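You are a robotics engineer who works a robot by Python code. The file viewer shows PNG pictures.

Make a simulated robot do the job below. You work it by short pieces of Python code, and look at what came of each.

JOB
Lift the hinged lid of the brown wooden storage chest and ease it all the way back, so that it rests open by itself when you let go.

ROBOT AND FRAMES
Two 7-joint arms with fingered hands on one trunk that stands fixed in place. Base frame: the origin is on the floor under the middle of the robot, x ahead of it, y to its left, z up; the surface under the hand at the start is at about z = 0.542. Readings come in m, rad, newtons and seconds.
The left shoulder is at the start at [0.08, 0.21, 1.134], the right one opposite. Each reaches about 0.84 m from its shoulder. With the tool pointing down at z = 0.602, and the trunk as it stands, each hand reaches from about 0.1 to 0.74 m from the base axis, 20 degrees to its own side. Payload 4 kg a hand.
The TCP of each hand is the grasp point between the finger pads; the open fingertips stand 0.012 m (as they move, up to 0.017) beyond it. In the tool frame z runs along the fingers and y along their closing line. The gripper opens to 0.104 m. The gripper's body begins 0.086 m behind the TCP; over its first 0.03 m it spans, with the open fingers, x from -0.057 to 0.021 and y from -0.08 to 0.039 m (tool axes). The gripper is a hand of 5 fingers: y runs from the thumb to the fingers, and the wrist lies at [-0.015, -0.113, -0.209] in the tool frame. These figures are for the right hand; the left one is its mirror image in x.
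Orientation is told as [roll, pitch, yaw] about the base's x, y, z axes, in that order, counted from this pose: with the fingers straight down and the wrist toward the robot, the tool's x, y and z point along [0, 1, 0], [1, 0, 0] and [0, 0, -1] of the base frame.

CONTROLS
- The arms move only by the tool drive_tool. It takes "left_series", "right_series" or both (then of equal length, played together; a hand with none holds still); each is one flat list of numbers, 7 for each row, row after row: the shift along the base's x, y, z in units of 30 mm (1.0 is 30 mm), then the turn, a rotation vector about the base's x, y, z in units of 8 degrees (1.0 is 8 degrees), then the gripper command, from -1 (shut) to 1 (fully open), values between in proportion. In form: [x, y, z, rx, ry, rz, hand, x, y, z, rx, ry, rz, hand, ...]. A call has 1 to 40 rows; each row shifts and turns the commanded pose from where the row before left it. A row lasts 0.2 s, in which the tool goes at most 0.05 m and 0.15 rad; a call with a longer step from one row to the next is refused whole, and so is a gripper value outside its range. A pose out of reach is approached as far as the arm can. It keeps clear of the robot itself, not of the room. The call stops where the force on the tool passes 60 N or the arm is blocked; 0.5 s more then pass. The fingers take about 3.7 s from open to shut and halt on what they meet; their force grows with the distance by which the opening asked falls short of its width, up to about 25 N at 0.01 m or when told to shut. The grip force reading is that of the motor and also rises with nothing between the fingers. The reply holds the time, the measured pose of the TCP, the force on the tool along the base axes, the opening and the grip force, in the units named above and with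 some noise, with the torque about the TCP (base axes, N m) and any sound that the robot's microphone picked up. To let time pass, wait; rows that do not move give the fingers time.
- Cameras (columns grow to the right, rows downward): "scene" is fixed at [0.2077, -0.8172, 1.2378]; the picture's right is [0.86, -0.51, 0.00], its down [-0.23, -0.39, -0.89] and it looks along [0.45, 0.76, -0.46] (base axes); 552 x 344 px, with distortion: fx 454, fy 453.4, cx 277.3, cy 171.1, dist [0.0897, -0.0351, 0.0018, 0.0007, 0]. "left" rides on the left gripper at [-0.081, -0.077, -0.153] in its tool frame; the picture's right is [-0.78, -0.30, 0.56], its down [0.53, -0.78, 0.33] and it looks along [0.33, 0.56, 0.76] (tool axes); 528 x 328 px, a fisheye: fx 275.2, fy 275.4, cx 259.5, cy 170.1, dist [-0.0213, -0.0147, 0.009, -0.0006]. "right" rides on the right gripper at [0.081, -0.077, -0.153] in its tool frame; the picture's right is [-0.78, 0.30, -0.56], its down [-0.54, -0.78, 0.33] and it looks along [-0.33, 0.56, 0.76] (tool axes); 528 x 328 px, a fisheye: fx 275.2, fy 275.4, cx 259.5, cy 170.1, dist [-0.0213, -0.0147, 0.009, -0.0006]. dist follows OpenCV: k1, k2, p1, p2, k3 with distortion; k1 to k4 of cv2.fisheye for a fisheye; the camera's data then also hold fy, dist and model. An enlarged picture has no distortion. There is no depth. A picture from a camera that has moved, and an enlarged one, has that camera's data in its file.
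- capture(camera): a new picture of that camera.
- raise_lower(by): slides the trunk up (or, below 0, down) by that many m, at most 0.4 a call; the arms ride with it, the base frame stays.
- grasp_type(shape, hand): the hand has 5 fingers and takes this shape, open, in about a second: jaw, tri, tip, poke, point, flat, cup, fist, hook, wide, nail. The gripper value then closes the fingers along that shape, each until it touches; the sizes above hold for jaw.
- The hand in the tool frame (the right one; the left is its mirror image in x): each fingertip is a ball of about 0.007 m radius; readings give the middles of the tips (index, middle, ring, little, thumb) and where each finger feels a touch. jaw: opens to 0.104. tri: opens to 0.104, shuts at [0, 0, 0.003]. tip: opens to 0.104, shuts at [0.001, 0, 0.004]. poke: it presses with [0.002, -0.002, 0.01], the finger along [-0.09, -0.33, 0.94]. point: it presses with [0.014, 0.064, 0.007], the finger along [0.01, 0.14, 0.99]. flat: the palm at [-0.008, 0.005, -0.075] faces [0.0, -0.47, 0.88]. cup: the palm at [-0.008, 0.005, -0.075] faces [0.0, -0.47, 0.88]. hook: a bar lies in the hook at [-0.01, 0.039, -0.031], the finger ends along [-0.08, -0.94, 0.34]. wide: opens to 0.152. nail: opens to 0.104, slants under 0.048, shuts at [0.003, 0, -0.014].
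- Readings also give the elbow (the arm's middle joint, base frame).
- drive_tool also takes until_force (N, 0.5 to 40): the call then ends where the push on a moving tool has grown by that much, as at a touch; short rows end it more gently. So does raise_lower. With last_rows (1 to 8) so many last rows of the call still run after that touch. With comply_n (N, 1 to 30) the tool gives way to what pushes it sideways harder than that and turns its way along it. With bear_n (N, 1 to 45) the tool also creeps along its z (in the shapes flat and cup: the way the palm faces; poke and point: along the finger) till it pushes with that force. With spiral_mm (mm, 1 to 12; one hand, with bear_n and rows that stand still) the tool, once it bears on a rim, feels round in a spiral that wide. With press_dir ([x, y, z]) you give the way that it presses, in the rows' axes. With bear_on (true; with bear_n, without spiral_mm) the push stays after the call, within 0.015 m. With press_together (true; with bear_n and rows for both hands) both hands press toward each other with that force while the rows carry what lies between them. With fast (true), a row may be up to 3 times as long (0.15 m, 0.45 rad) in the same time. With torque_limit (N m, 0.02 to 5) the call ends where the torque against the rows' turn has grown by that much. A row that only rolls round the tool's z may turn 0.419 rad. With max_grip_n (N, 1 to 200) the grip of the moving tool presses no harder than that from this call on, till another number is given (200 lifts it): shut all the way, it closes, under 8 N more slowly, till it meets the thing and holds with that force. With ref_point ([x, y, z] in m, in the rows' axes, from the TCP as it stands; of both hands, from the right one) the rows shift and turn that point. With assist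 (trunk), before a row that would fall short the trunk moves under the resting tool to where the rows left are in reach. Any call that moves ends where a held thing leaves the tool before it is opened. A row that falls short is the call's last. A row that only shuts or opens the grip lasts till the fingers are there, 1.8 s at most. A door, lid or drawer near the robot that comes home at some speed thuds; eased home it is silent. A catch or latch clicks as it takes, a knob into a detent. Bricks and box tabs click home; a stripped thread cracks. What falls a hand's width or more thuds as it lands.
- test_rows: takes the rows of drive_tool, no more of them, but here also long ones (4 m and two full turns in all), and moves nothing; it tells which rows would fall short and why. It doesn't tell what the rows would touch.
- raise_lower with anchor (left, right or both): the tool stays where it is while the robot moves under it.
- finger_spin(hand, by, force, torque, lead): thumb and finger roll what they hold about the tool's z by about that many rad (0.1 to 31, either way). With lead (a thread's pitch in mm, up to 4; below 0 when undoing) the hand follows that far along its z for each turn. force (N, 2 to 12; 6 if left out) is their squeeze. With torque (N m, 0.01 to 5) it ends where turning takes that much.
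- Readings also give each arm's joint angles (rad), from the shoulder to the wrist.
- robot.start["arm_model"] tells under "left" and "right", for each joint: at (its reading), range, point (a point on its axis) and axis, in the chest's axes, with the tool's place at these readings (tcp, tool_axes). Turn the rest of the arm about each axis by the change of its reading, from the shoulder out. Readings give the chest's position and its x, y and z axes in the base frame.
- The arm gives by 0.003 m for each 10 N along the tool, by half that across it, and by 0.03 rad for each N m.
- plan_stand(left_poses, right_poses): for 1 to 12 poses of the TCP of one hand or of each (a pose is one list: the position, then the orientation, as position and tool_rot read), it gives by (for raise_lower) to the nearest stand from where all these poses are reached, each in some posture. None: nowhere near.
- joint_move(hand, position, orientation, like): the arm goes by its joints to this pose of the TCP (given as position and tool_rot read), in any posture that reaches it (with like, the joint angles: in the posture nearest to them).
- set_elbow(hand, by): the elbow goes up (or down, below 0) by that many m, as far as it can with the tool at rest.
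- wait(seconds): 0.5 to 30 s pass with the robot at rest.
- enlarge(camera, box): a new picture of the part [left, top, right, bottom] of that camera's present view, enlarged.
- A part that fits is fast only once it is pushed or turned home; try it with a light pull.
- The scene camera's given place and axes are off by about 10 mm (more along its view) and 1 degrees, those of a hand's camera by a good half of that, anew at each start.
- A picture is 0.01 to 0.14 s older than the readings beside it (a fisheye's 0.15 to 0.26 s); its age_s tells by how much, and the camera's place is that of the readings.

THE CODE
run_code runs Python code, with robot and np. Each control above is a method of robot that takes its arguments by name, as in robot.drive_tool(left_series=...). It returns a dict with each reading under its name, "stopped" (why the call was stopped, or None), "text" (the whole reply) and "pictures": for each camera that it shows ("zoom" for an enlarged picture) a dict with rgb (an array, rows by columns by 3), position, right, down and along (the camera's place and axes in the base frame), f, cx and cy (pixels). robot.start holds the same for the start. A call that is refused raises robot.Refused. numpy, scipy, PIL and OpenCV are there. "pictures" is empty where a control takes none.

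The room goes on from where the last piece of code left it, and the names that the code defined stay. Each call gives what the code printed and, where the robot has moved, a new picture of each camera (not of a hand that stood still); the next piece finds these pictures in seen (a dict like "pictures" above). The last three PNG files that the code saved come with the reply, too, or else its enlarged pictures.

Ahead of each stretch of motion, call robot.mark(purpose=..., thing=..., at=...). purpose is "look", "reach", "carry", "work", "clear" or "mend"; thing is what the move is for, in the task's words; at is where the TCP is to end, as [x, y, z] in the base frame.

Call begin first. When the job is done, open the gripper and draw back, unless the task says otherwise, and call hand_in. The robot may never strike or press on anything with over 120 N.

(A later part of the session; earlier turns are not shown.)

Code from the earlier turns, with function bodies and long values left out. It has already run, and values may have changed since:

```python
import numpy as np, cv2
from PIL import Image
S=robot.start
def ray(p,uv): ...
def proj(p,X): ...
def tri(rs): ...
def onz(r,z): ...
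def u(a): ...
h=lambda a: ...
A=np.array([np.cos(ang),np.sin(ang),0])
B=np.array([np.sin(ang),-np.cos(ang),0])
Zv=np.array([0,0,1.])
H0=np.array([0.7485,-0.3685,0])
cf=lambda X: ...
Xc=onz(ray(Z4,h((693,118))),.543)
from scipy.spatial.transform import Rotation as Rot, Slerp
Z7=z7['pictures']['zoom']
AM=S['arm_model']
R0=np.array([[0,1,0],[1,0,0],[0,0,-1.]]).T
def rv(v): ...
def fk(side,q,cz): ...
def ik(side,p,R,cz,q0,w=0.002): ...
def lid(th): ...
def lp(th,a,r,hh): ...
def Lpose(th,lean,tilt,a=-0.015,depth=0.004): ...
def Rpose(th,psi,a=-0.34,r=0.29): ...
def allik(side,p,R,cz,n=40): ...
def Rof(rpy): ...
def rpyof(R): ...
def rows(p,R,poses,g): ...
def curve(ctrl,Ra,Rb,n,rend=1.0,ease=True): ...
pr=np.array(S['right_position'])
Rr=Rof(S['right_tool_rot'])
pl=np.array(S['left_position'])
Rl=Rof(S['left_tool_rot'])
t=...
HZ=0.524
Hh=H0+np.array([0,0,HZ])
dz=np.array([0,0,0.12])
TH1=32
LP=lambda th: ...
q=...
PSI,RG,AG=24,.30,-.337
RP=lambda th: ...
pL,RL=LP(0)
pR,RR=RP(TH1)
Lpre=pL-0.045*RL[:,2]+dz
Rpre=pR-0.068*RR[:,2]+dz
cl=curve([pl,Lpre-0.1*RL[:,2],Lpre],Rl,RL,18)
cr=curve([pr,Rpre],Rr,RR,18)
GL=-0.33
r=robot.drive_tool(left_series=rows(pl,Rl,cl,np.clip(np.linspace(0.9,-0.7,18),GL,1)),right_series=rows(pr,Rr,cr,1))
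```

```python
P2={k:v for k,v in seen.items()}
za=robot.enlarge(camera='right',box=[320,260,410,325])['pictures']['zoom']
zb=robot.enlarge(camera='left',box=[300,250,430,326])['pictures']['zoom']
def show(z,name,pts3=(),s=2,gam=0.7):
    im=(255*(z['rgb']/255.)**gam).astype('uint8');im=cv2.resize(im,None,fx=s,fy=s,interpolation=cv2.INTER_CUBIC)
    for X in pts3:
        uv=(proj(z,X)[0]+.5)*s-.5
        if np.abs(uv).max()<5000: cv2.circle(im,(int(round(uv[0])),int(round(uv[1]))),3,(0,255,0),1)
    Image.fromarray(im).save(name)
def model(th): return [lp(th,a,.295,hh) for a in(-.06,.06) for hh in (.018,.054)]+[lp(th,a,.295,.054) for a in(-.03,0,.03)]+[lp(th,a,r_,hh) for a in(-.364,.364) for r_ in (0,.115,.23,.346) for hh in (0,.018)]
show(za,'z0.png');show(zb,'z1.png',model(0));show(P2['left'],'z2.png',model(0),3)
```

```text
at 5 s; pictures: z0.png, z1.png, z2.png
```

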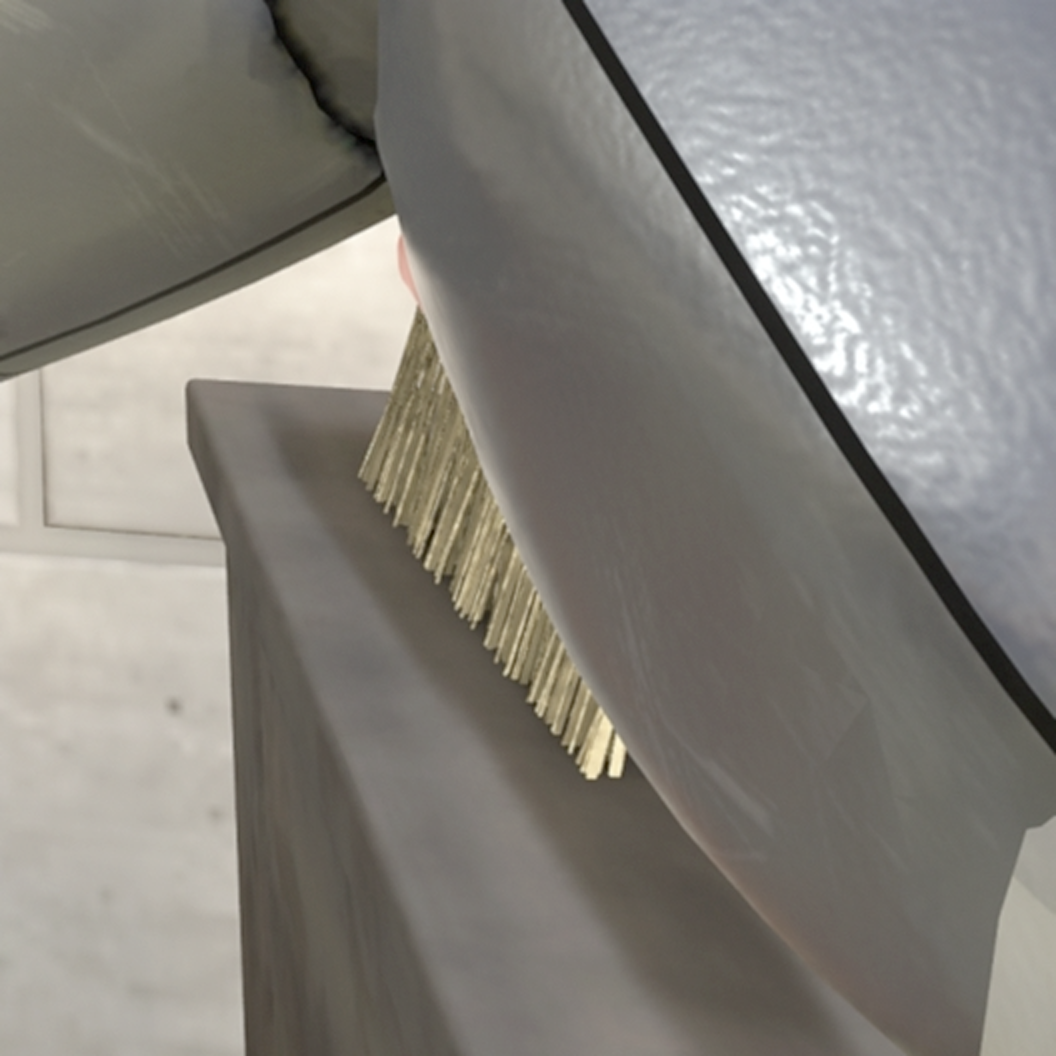

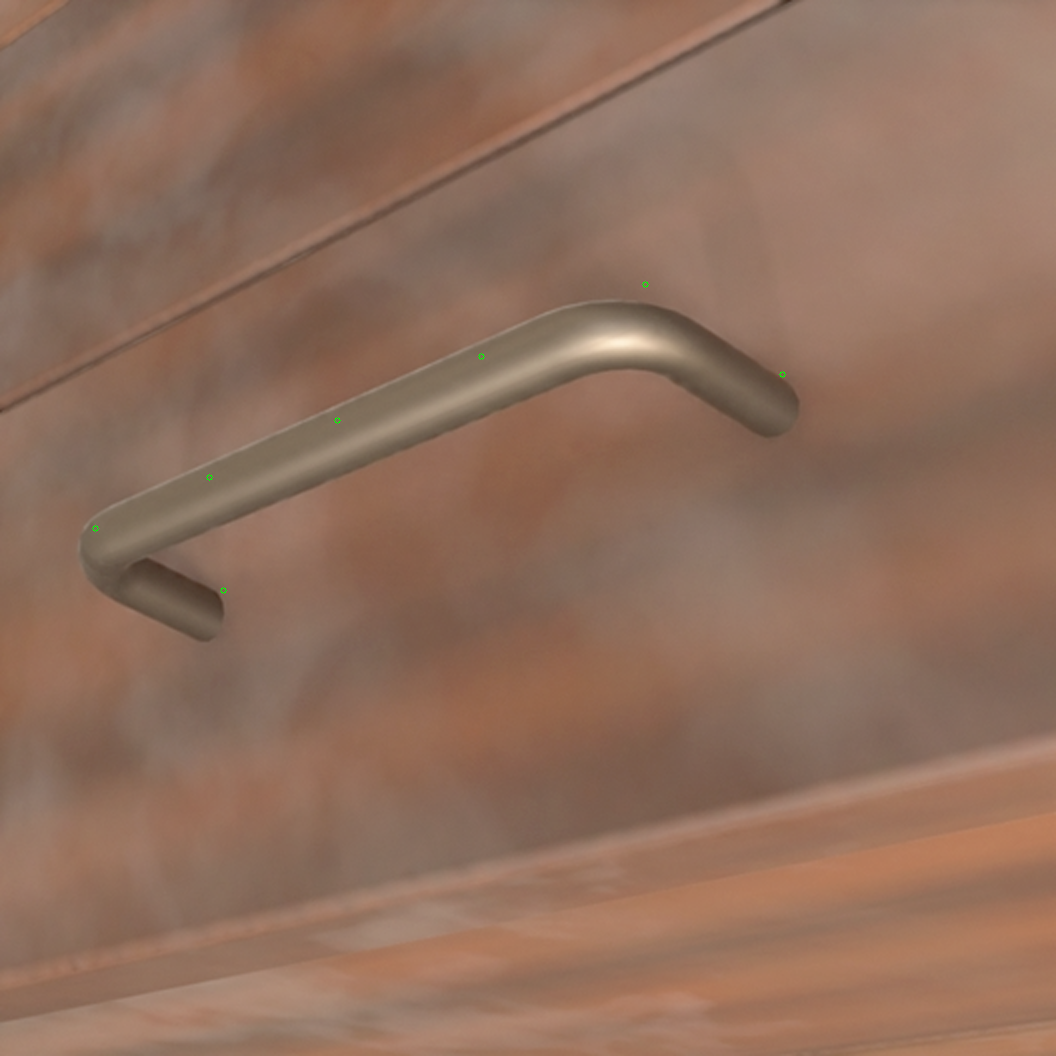

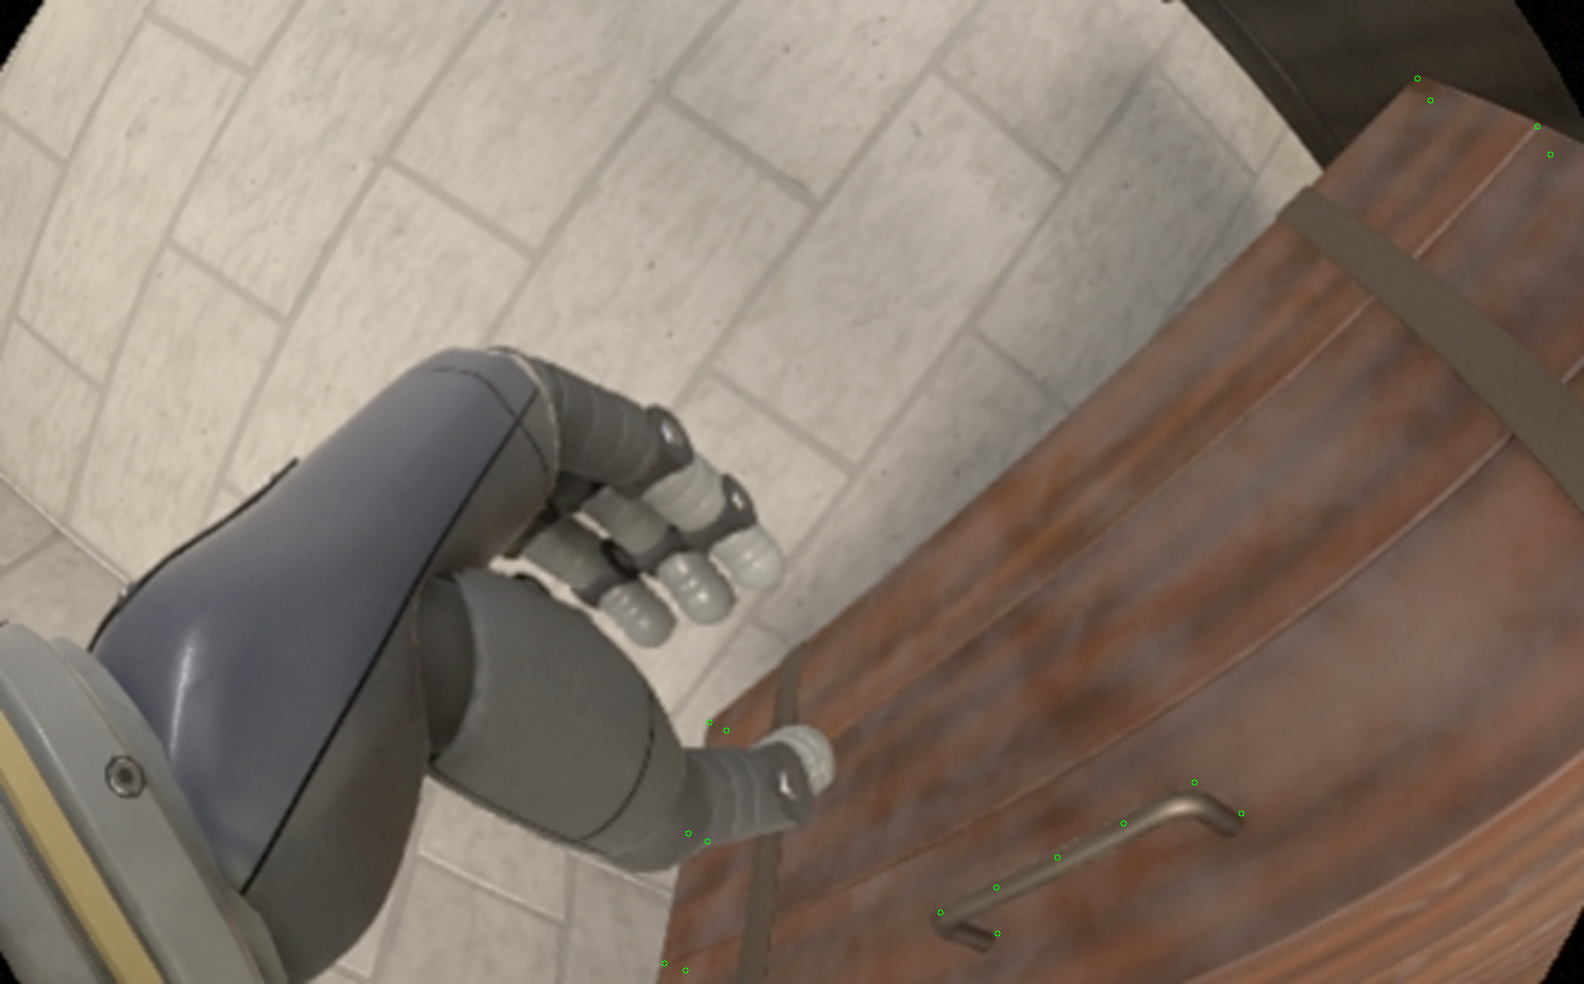

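```python
print('bristle',tri([ray(za,h((592,778))),ray(Z7,h((675,630)))]))
print('corner',tri([ray(za,h((188,381))),ray(Z7,h((886,383)))]))
# top front edge as intersection of two view planes
def plane(z,a,b):
    o,d1=ray(z,h(a));_,d2=ray(z,h(b));n=np.cross(d1,d2);return o,n/np.linalg.norm(n)
o2,n2=plane(za,(192,385),(440,1040))
o,d=ray(Z7,h((84,808)));X=o+d*((o2-o)@n2)/(d@n2);print('near top corner',X);GC=X
e1=np.array([0.686,-0.727,0]);e2=np.array([-0.727,-0.686,0])
def dgrey(p):
    v=p-GC;return np.linalg.norm([max(0,-v@e1),max(0,-v@e2),max(0,v[2])])
q=np.array(r['right_joint angles'])
box=[np.array([x,y,z]) for x in(-.057,.021) for y in (-.08,0,.039) for z in(-.086,-.116)]+[np.array([-.058,.06,-.02]),np.array([-.01,-.068,0])]
for nm,(p,R) in [('pre',(Rpre-dz,RR))]+[(t,RP(t)) for t in (32,36,40,45,50,60,70)]:
    q,e=ik('right',p,R,1.014,q);ps=fk('right',q,1.014)[2]
    axis=[ps[5]+s*(R@np.array([0,.605,.796])) for s in np.linspace(0,.17,10)]
    print(nm,q,'box',round(min(dgrey(p+R@b) for b in box),3),'axis',np.array([dgrey(x) for x in axis]))
```

```text
bristle (array([ 0.347, -0.552,  0.644]), [0.0135, 0.0135])
corner (array([ 0.532, -0.659,  0.642]), [0.0011, 0.0011])
near top corner [ 0.2   -0.331  0.623]
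pre [ 1.528 -0.836  0.111  1.691  2.076 -1.637 -1.763] box 0.069 axis [0.188 0.174 0.16  0.147 0.134 0.123 0.115 0.109 0.106 0.106]
32 [ 1.607 -0.804 -0.13   1.626  2.002 -1.49  -1.873] box 0.064 axis [0.143 0.13  0.118 0.109 0.102 0.098 0.098 0.102 0.108 0.118]
36 [ 1.607 -0.833 -0.146  1.732  1.97  -1.401 -1.756] box 0.061 axis [0.139 0.127 0.117 0.109 0.103 0.102 0.103 0.108 0.116 0.126]
40 [ 1.605 -0.849 -0.165  1.828  1.926 -1.311 -1.631] box 0.063 axis [0.139 0.128 0.119 0.112 0.109 0.109 0.112 0.118 0.126 0.135]
45 [ 1.6   -0.847 -0.197  1.936  1.85  -1.197 -1.458] box 0.074 axis [0.143 0.134 0.127 0.122 0.121 0.122 0.126 0.133 0.14  0.147]
50 [ 1.592 -0.818 -0.235  2.029  1.745 -1.086 -1.256] box 0.089 axis [0.152 0.144 0.139 0.136 0.136 0.139 0.143 0.149 0.154 0.16 ]
60 [ 1.632 -0.673 -0.353  2.153  1.415 -0.955 -0.742] box 0.12 axis [0.18  0.176 0.173 0.173 0.174 0.175 0.176 0.178 0.181 0.183]
70 [ 1.714 -0.411 -0.525  2.178  1.054 -0.952 -0.153] box 0.146 axis [0.215 0.213 0.211 0.209 0.208 0.206 0.204 0.203 0.202 0.201]
at 5 s; pictures: none, as the robot has not moved
```

```python
robot.mark(purpose='reach',thing='lid handle of the brown wooden storage chest',at=(Lpre-dz).round(3).tolist())
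r=robot.raise_lower(by=-0.12)
print(r['text'])
c=robot.capture(camera='left')['pictures']['left']
def tips(r,side): 
    p=np.array(r[side+'_position']);R=Rof(r[side+'_tool_rot']);return [p+R@np.array(t) for t in r[side+'_fingertips']]
zs=robot.enlarge(camera='scene',box=[215,195,335,295])['pictures']['zoom']
zb=robot.enlarge(camera='left',box=[190,130,380,290])['pictures']['zoom']
show(zs,'z0.png',model(0)+tips(r,'left'));show(zb,'z1.png',model(0)+tips(r,'left'))
```

```text
time_s: 6.9
left_position: [0.6013, -0.0881, 0.6125]
left_tool_rot: [0.273, -0.49, -1.2]
left_wrist_force: [-1.1, -0.6, 1.1]
left_ft_torque: [-0.03, 0.01, 0.0]
left_gripper_width: 0.0354
left_gripper_force: 0.0
left_shape: jaw
left_fingertips: [[-0.0062, 0.0248, 0.0044], [0.0116, 0.0242, 0.0044], [0.0265, 0.0254, 0.0002], [0.0416, 0.0281, -0.0119], [-0.0008, -0.0247, 0.0028]]
left_joint angles: [-0.37, 0.517, 0.112, 0.983, 0.984, -0.742, -1.475]
left_elbow: [0.1959, 0.1609, 0.7415]
right_position: [0.2773, -0.2553, 0.707]
right_tool_rot: [1.147, -1.013, -1.199]
right_wrist_force: [-0.3, -0.9, 0.4]
right_ft_torque: [-0.04, 0.0, -0.02]
right_gripper_width: 0.1037
right_gripper_force: 0.0
right_shape: jaw
right_fingertips: [[0.0057, 0.0577, 0.0024], [-0.0104, 0.0594, 0.0043], [-0.0283, 0.0593, -0.0003], [-0.0434, 0.0568, -0.0189], [0.0001, -0.0589, 0.0018]]
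right_joint angles: [1.527, -0.841, 0.115, 1.702, 2.079, -1.641, -1.759]
right_elbow: [0.0738, 0.0239, 0.8292]
trunk travel left (down, up): [-0.389, 0.451]
chest position: [0.0023, 0.0007, 1.0144]
chest axes: [[1.0, 0.0, -0.0016], [0.0, 1.0, 0.0], [0.0016, 0.0, 1.0]]
at 7 s; pictures: scene, right, left, z0.png, z1.png
```

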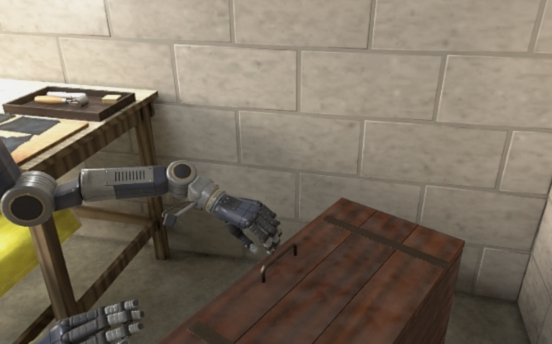

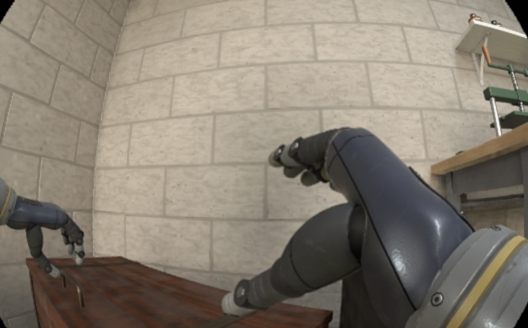

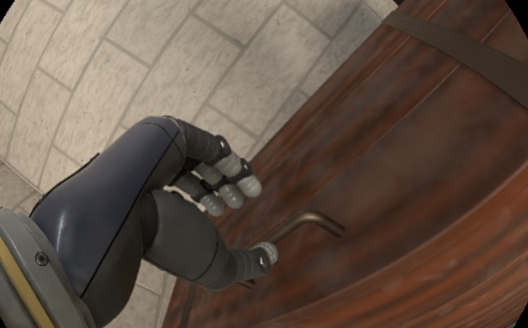

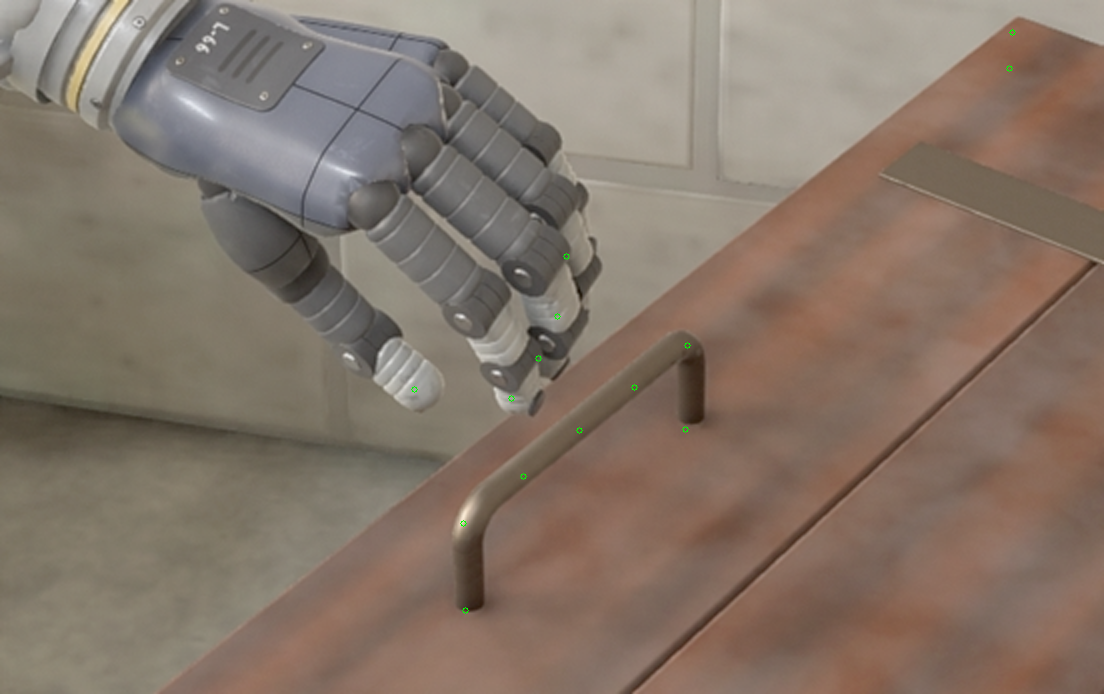

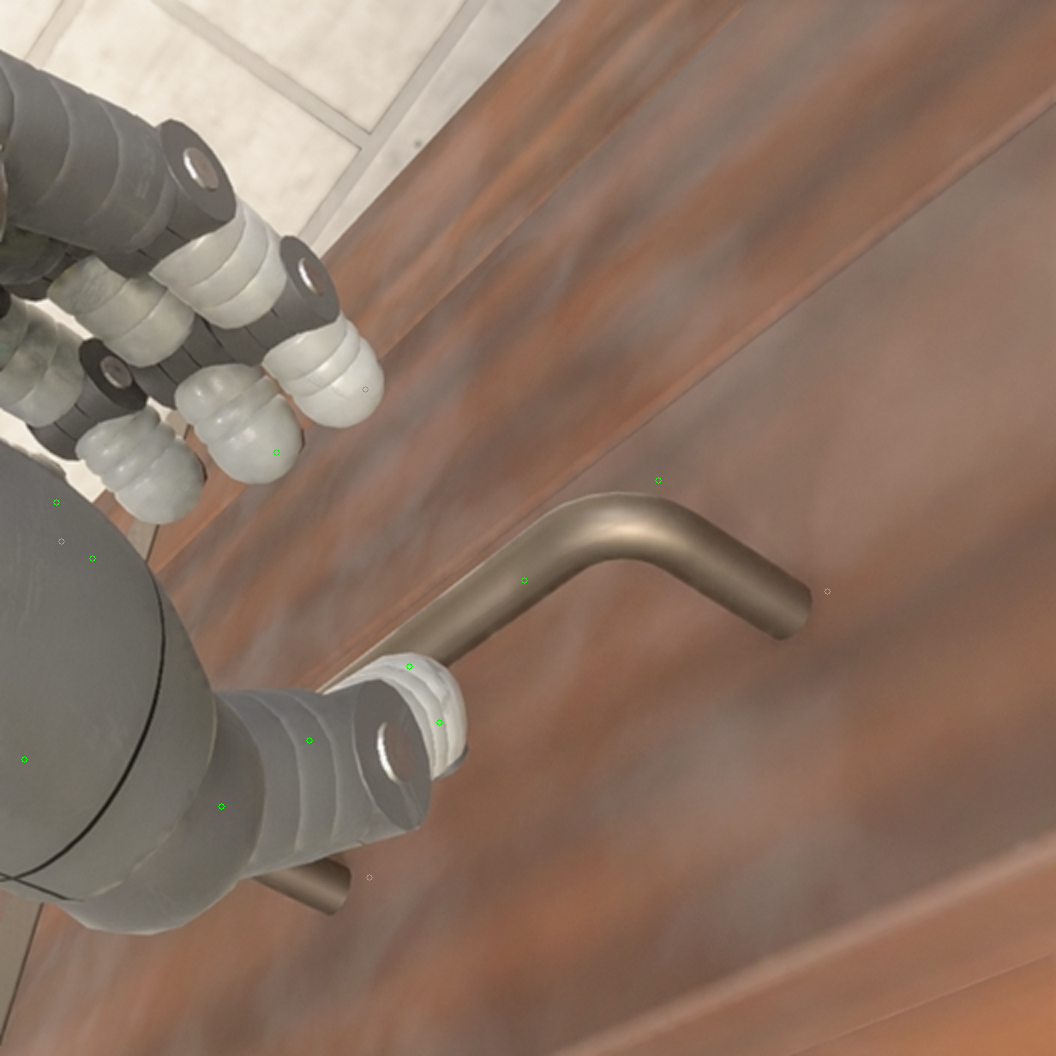

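```python
def cur(r,side): return np.array(r[side+'_position']),Rof(r[side+'_tool_rot'])
def brief(r):
    print('\n'.join(l for l in r['text'].split('\n') if not l.startswith(('chest axes','trunk travel')) and 'shape' not in l and 'allow a turn' not in l))
p,R=cur(r,'left');pL,RL=LP(0);pL=pL+0.001*RL[:,2]
robot.mark(purpose='reach',thing='lid handle of the brown wooden storage chest',at=pL.round(3).tolist())
r=robot.drive_tool(left_series=rows(p,R,curve([p,pL],R,RL,5),[GL,GL,GL,-0.4,-0.5]),until_force=6)
brief(r)
if not r['stopped']:
    r=robot.drive_tool(left_series=[0,0,0,0,0,0,-1]*2);brief(r)
zs=robot.enlarge(camera='scene',box=[225,215,335,295])['pictures']['zoom']
zr=robot.enlarge(camera='right',box=[35,235,125,320])['pictures']['zoom']
show(zs,'z0.png');show(zr,'z1.png');print(pL)
```

```text
time_s: 9.4
left_position: [0.6254, -0.1041, 0.5697]
left_tool_rot: [0.284, -0.489, -1.206]
left_wrist_force: [0.3, 0.7, 0.1]
left_ft_torque: [0.01, -0.02, -0.04]
left_gripper_width: 0.0266
left_gripper_force: 0.1
left_fingertips: [[-0.0057, 0.0166, 0.0032], [0.0109, 0.0194, 0.0032], [0.0267, 0.0202, 0.0002], [0.0431, 0.0234, -0.0123], [-0.0005, -0.0129, 0.0002]]
left_joint angles: [-0.386, 0.639, 0.15, 0.658, 1.173, -0.641, -1.77]
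left_elbow: [0.2296, 0.145, 0.7604]
right_position: [0.2773, -0.2561, 0.7071]
right_tool_rot: [1.147, -1.014, -1.198]
right_wrist_force: [-0.6, 0.0, -0.1]
right_ft_torque: [-0.01, -0.03, 0.01]
right_gripper_width: 0.1037
right_gripper_force: 0.0
right_fingertips: [[0.0057, 0.0577, 0.0024], [-0.0104, 0.0594, 0.0043], [-0.0283, 0.0593, -0.0003], [-0.0434, 0.0568, -0.0189], [0.0001, -0.0589, 0.0018]]
right_joint angles: [1.527, -0.84, 0.115, 1.7, 2.079, -1.642, -1.761]
right_elbow: [0.0705, 0.0234, 0.8271]
chest position: [0.0025, 0.0006, 1.0144]
time_s: 11.3
left_position: [0.624, -0.1051, 0.5656]
left_tool_rot: [0.281, -0.489, -1.21]
left_wrist_force: [-2.2, 2.8, -1.4]
left_mean force: [-0.3, 0.78, -0.4]
left_ft_torque: [-0.06, -0.09, -0.19]
left_gripper_width: 0.0005
left_gripper_force: 24.9
left_fingertips: [[-0.0044, 0.0019, 0.0016], [0.0104, 0.0028, 0.0009], [0.0275, 0.0058, 0.0015], [0.0419, 0.0031, -0.0121], [0.001, -0.0056, 0.0009]]
left_touch: [-, [0.0103, 0.0001, -0.0019], [0.0294, 0.003, 0.0], -, [-0.0001, -0.0038, -0.004]]
left_joint angles: [-0.386, 0.639, 0.152, 0.651, 1.182, -0.646, -1.785]
left_elbow: [0.2296, 0.145, 0.7604]
right_position: [0.2775, -0.2559, 0.7071]
right_tool_rot: [1.145, -1.013, -1.197]
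right_wrist_force: [0.0, -0.3, 0.3]
right_mean force: [-0.1, 0.03, 0.04]
right_ft_torque: [0.03, 0.0, -0.01]
right_gripper_width: 0.1037
right_gripper_force: 0.1
right_fingertips: [[0.0057, 0.0577, 0.0024], [-0.0104, 0.0594, 0.0043], [-0.0283, 0.0593, -0.0003], [-0.0434, 0.0568, -0.0189], [0.0001, -0.0589, 0.0018]]
right_joint angles: [1.527, -0.841, 0.117, 1.7, 2.079, -1.642, -1.759]
right_elbow: [0.0705, 0.0234, 0.8271]
chest position: [0.0026, -0.0005, 1.014]
[ 0.623 -0.105  0.571]
at 11 s; pictures: scene, left, z0.png, z1.png
```

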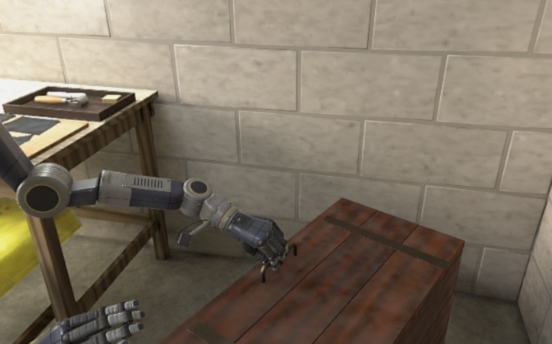

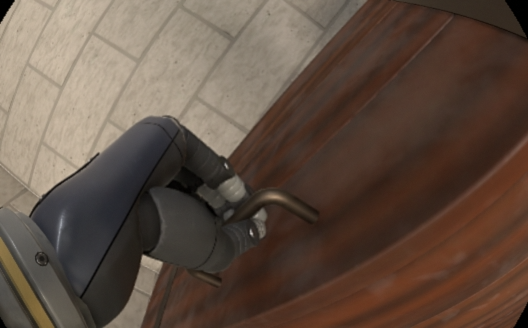

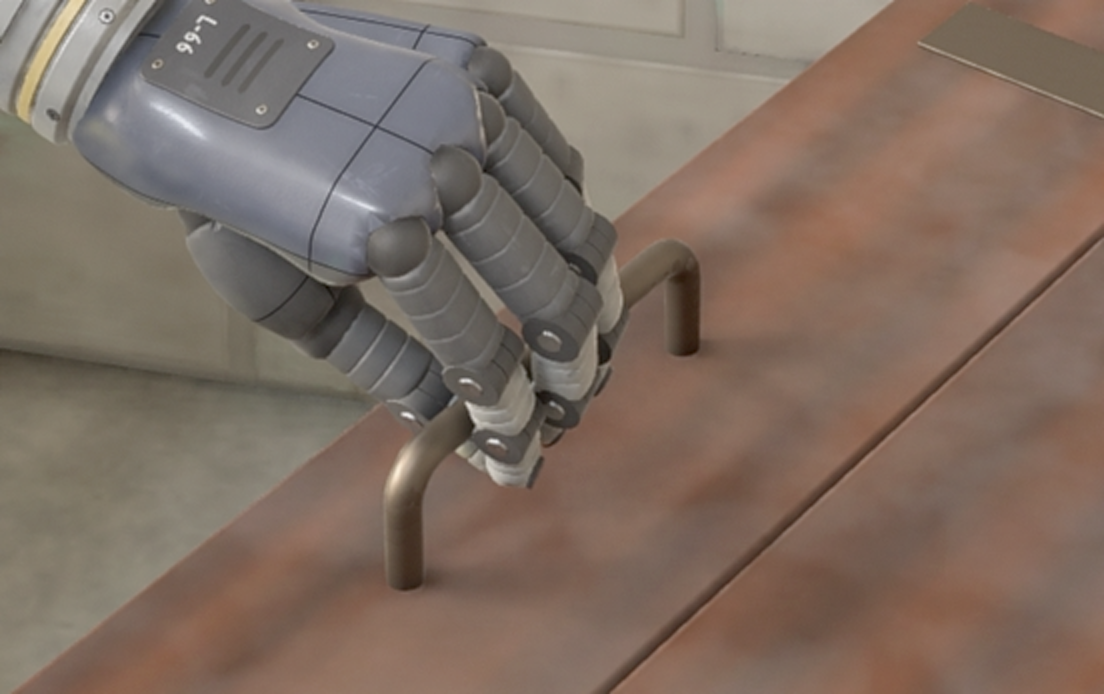

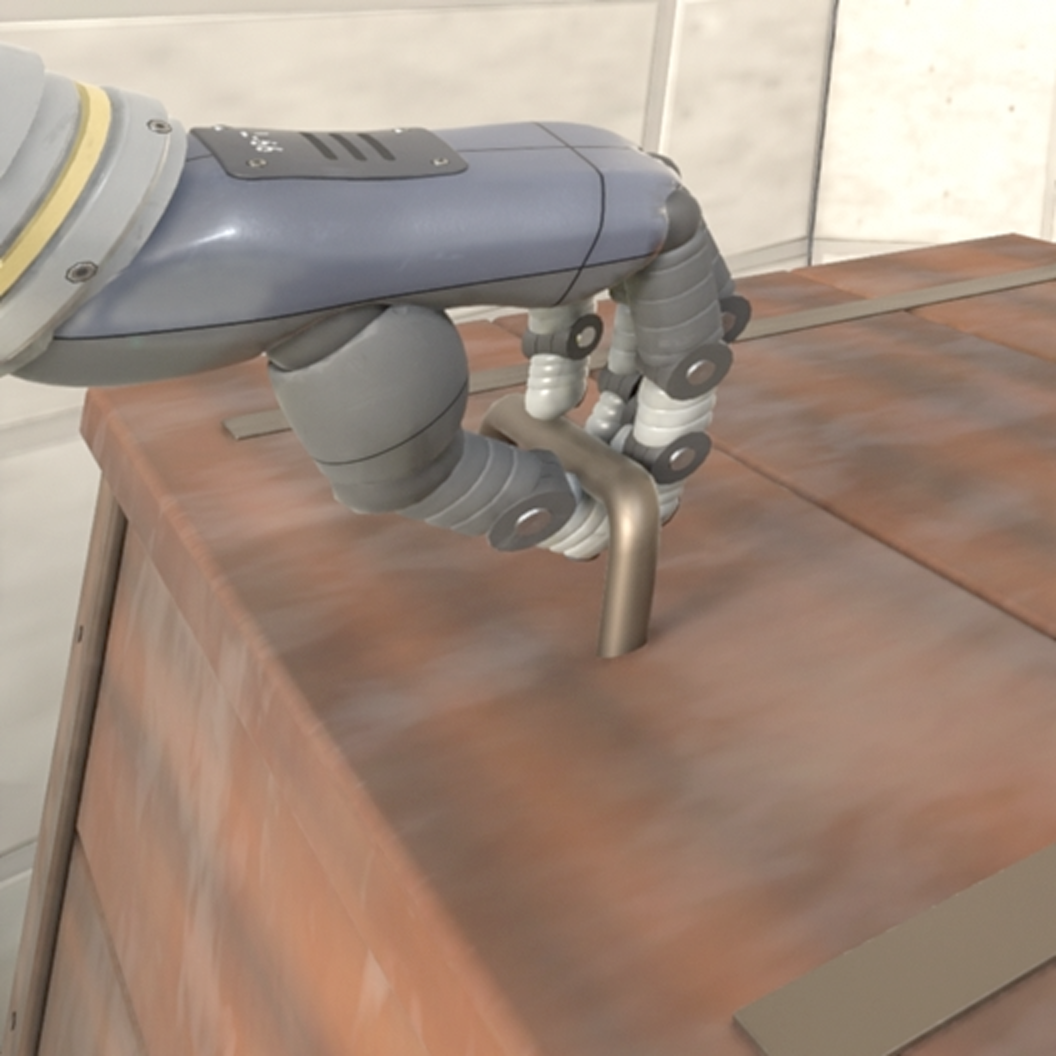

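```python
def arc(p,R,degs,Hc=None):
    Hc=Hh if Hc is None else Hc
    return [(Hc+rv(A*np.radians(d))@(p-Hc),rv(A*np.radians(d))@R) for d in degs]
p,R=cur(r,'left');pL0,RL0=p,R
print([cf(t) for t in tips(r,'right')])
ps=arc(p,R,[0.6,1.6,3,4.6,6.4,8.2,10]);assert ps[-1][0][2]>p[2]+0.04
robot.mark(purpose='work',thing='hinged lid of the brown wooden storage chest',at=arc(p,R,[32])[0][0].round(3).tolist())
r=robot.drive_tool(left_series=rows(p,R,ps,-1));brief(r);print(ps[-1][0])
zs=robot.enlarge(camera='scene',box=[380,220,500,344])['pictures']['zoom']
zr=robot.enlarge(camera='right',box=[35,205,125,295])['pictures']['zoom']
show(zs,'z0.png',[Xc]+[Xc-0.018*Zv+0.018*lid(t)[1] for t in (9,)]);show(zr,'z1.png',model(9))
```

```text
[array([-0.395, -0.247,  0.758]), array([-0.399, -0.233,  0.751]), array([-0.411, -0.221,  0.744]), array([-0.434, -0.217,  0.739]), array([-0.398, -0.304,  0.657])]
time_s: 13.1
left_position: [0.6242, -0.11, 0.6125]
left_tool_rot: [0.273, -0.308, -1.209]
left_wrist_force: [-0.3, 7.2, -17.2]
left_ft_torque: [-0.18, 0.05, -0.19]
left_gripper_width: 0.0001
left_gripper_force: 25.1
left_fingertips: [[-0.0039, 0.0013, 0.003], [0.01, 0.0007, 0.0021], [0.0275, 0.0058, 0.0015], [0.0427, 0.0029, -0.012], [0.0014, -0.0065, 0.002]]
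left_touch: [-, [0.0095, -0.0003, -0.002], [0.0295, 0.0027, -0.0018], -, [0.0005, -0.0062, -0.0052]]
left_joint angles: [-0.391, 0.696, 0.024, 0.827, 0.705, -0.757, -1.225]
left_elbow: [0.2428, 0.1411, 0.7718]
right_position: [0.2779, -0.2553, 0.7061]
right_tool_rot: [1.142, -1.012, -1.196]
right_wrist_force: [-0.8, -0.2, 0.3]
right_ft_torque: [0.02, -0.03, 0.0]
right_gripper_width: 0.1037
right_gripper_force: 0.1
right_fingertips: [[0.0057, 0.0577, 0.0024], [-0.0104, 0.0594, 0.0043], [-0.0283, 0.0593, -0.0003], [-0.0434, 0.0568, -0.0189], [0.0001, -0.0589, 0.0018]]
right_joint angles: [1.527, -0.84, 0.119, 1.7, 2.08, -1.644, -1.759]
right_elbow: [0.0705, 0.0234, 0.8271]
chest position: [0.004, 0.0017, 1.0142]
[ 0.628 -0.116  0.615]
at 13 s; pictures: scene, left, z0.png, z1.png
```

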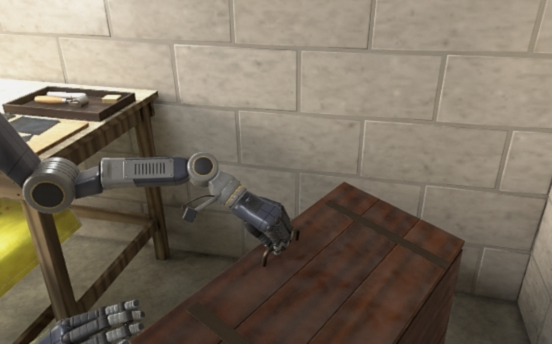

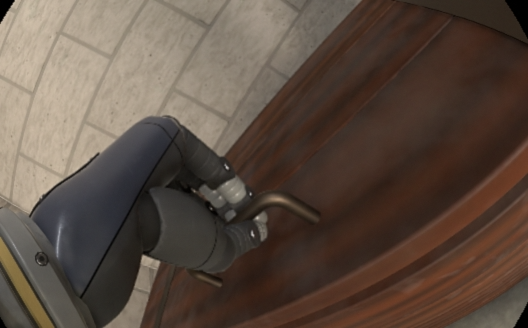

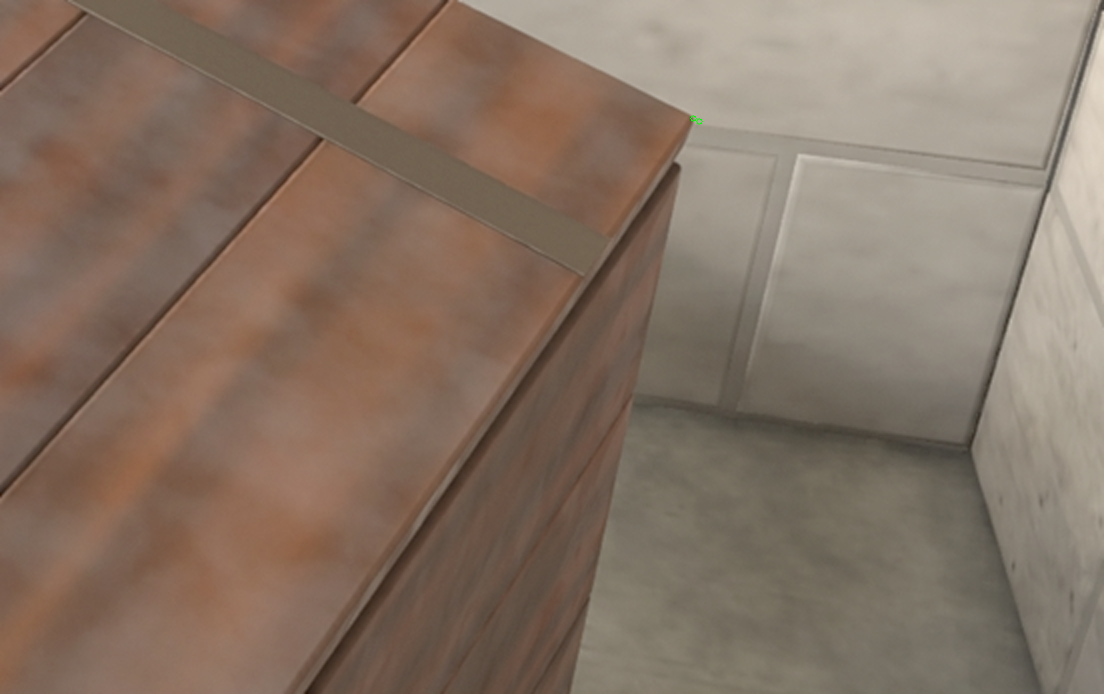

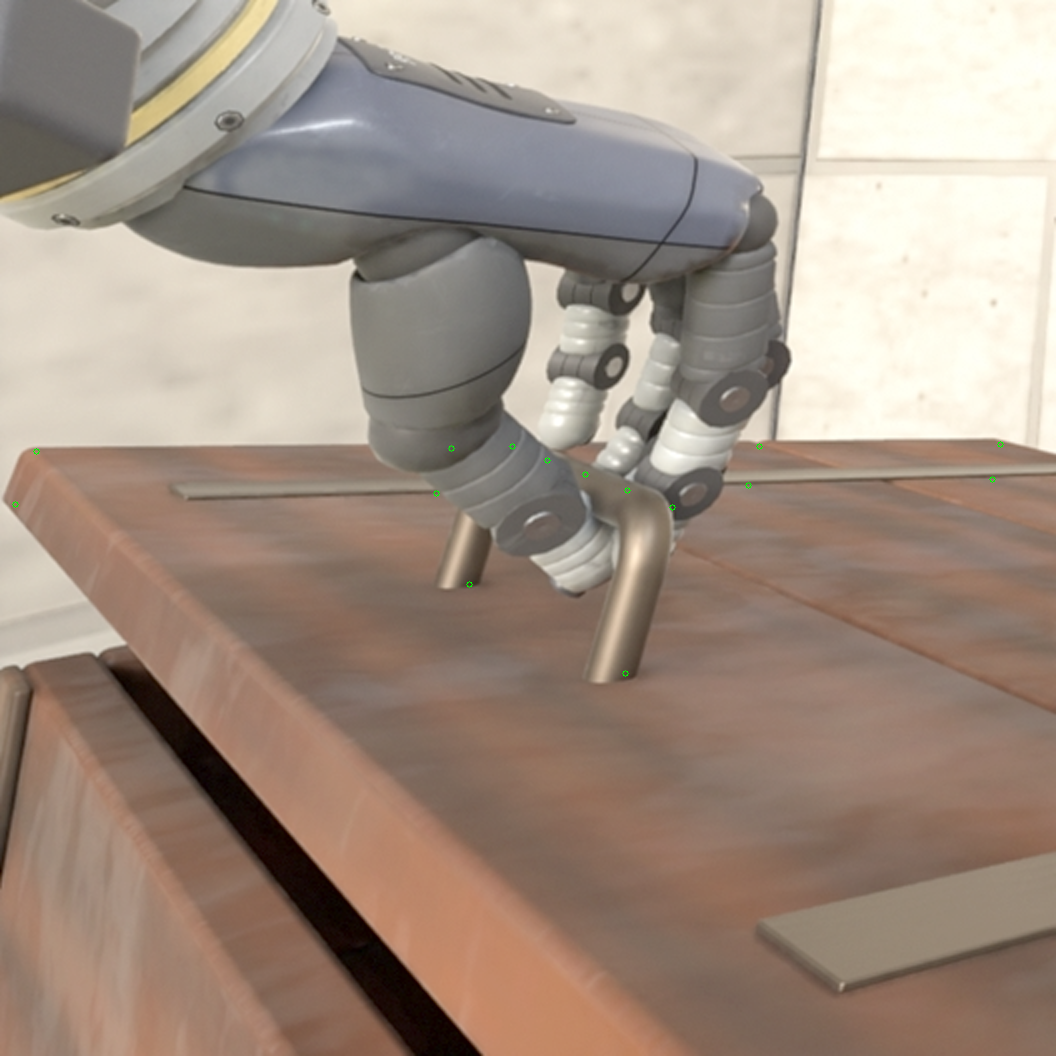

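```python
HZ=0.542;Hh=H0+np.array([0,0,HZ])-0.001*B
def lp(th,a,r,hh):
    U,N=lid(th);return Hh+a*A+r*U+(hh-0.018)*N
p,R=cur(r,'left')
degs=[1.2,3.2,5.6,8.2,10.8,13.4,16,18.4,20.5,22,23]
ps=[(pp+0.002*lid(9+d)[0]*min(1,d/8),RR_) for (pp,RR_),d in zip(arc(p,R,degs),degs)]
t=robot.test_rows(left_series=rows(p,R,ps,-1));print(t['text'])
if 'every row' in t['text']:
    r=robot.drive_tool(left_series=rows(p,R,ps,-1));brief(r);print(ps[-1][0])
    cR=robot.capture(camera='right')['pictures']['right'];cS=robot.capture(camera='scene')['pictures']['scene']
    show(cR,'z0.png',model(32)+tips(r,'right'),3);show(cS,'z1.png',model(32)+tips(r,'right'),3)
```

```text
every row is in reach
left fingertips at the last pose, as now bent (base frame): [[0.643, -0.164, 0.723], [0.656, -0.16, 0.727], [0.674, -0.159, 0.733], [0.683, -0.154, 0.75], [0.645, -0.155, 0.725]]
time_s: 15.8
left_position: [0.6437, -0.1574, 0.72]
left_tool_rot: [0.268, 0.102, -1.214]
left_wrist_force: [0.3, 4.9, -18.2]
left_ft_torque: [-0.1, 0.12, -0.17]
left_gripper_width: 0.0001
left_gripper_force: 25.0
left_fingertips: [[-0.0039, 0.0013, 0.003], [0.0105, 0.0021, 0.002], [0.0278, 0.007, 0.001], [0.0427, 0.0029, -0.012], [0.0014, -0.0065, 0.002]]
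left_touch: [-, [0.0114, 0.0003, -0.0018], [0.0289, 0.0033, -0.0011], -, [-0.0002, -0.0035, -0.0033]]
left_joint angles: [-0.515, 1.223, -0.129, 0.438, 0.284, -1.08, -0.782]
left_elbow: [0.3204, 0.0753, 0.8939]
right_position: [0.278, -0.2558, 0.7058]
right_tool_rot: [1.144, -1.012, -1.196]
right_wrist_force: [0.9, -0.5, 0.3]
right_ft_torque: [-0.01, 0.01, 0.02]
right_gripper_width: 0.1037
right_gripper_force: 0.0
right_fingertips: [[0.0057, 0.0577, 0.0024], [-0.0104, 0.0594, 0.0043], [-0.0283, 0.0593, -0.0003], [-0.0434, 0.0568, -0.0189], [0.0001, -0.0589, 0.0018]]
right_joint angles: [1.527, -0.84, 0.119, 1.698, 2.08, -1.644, -1.759]
right_elbow: [0.0705, 0.0234, 0.8271]
chest position: [0.0043, 0.0007, 1.0127]
[ 0.642 -0.155  0.719]
at 16 s; pictures: scene, left, z0.png, z1.png
```

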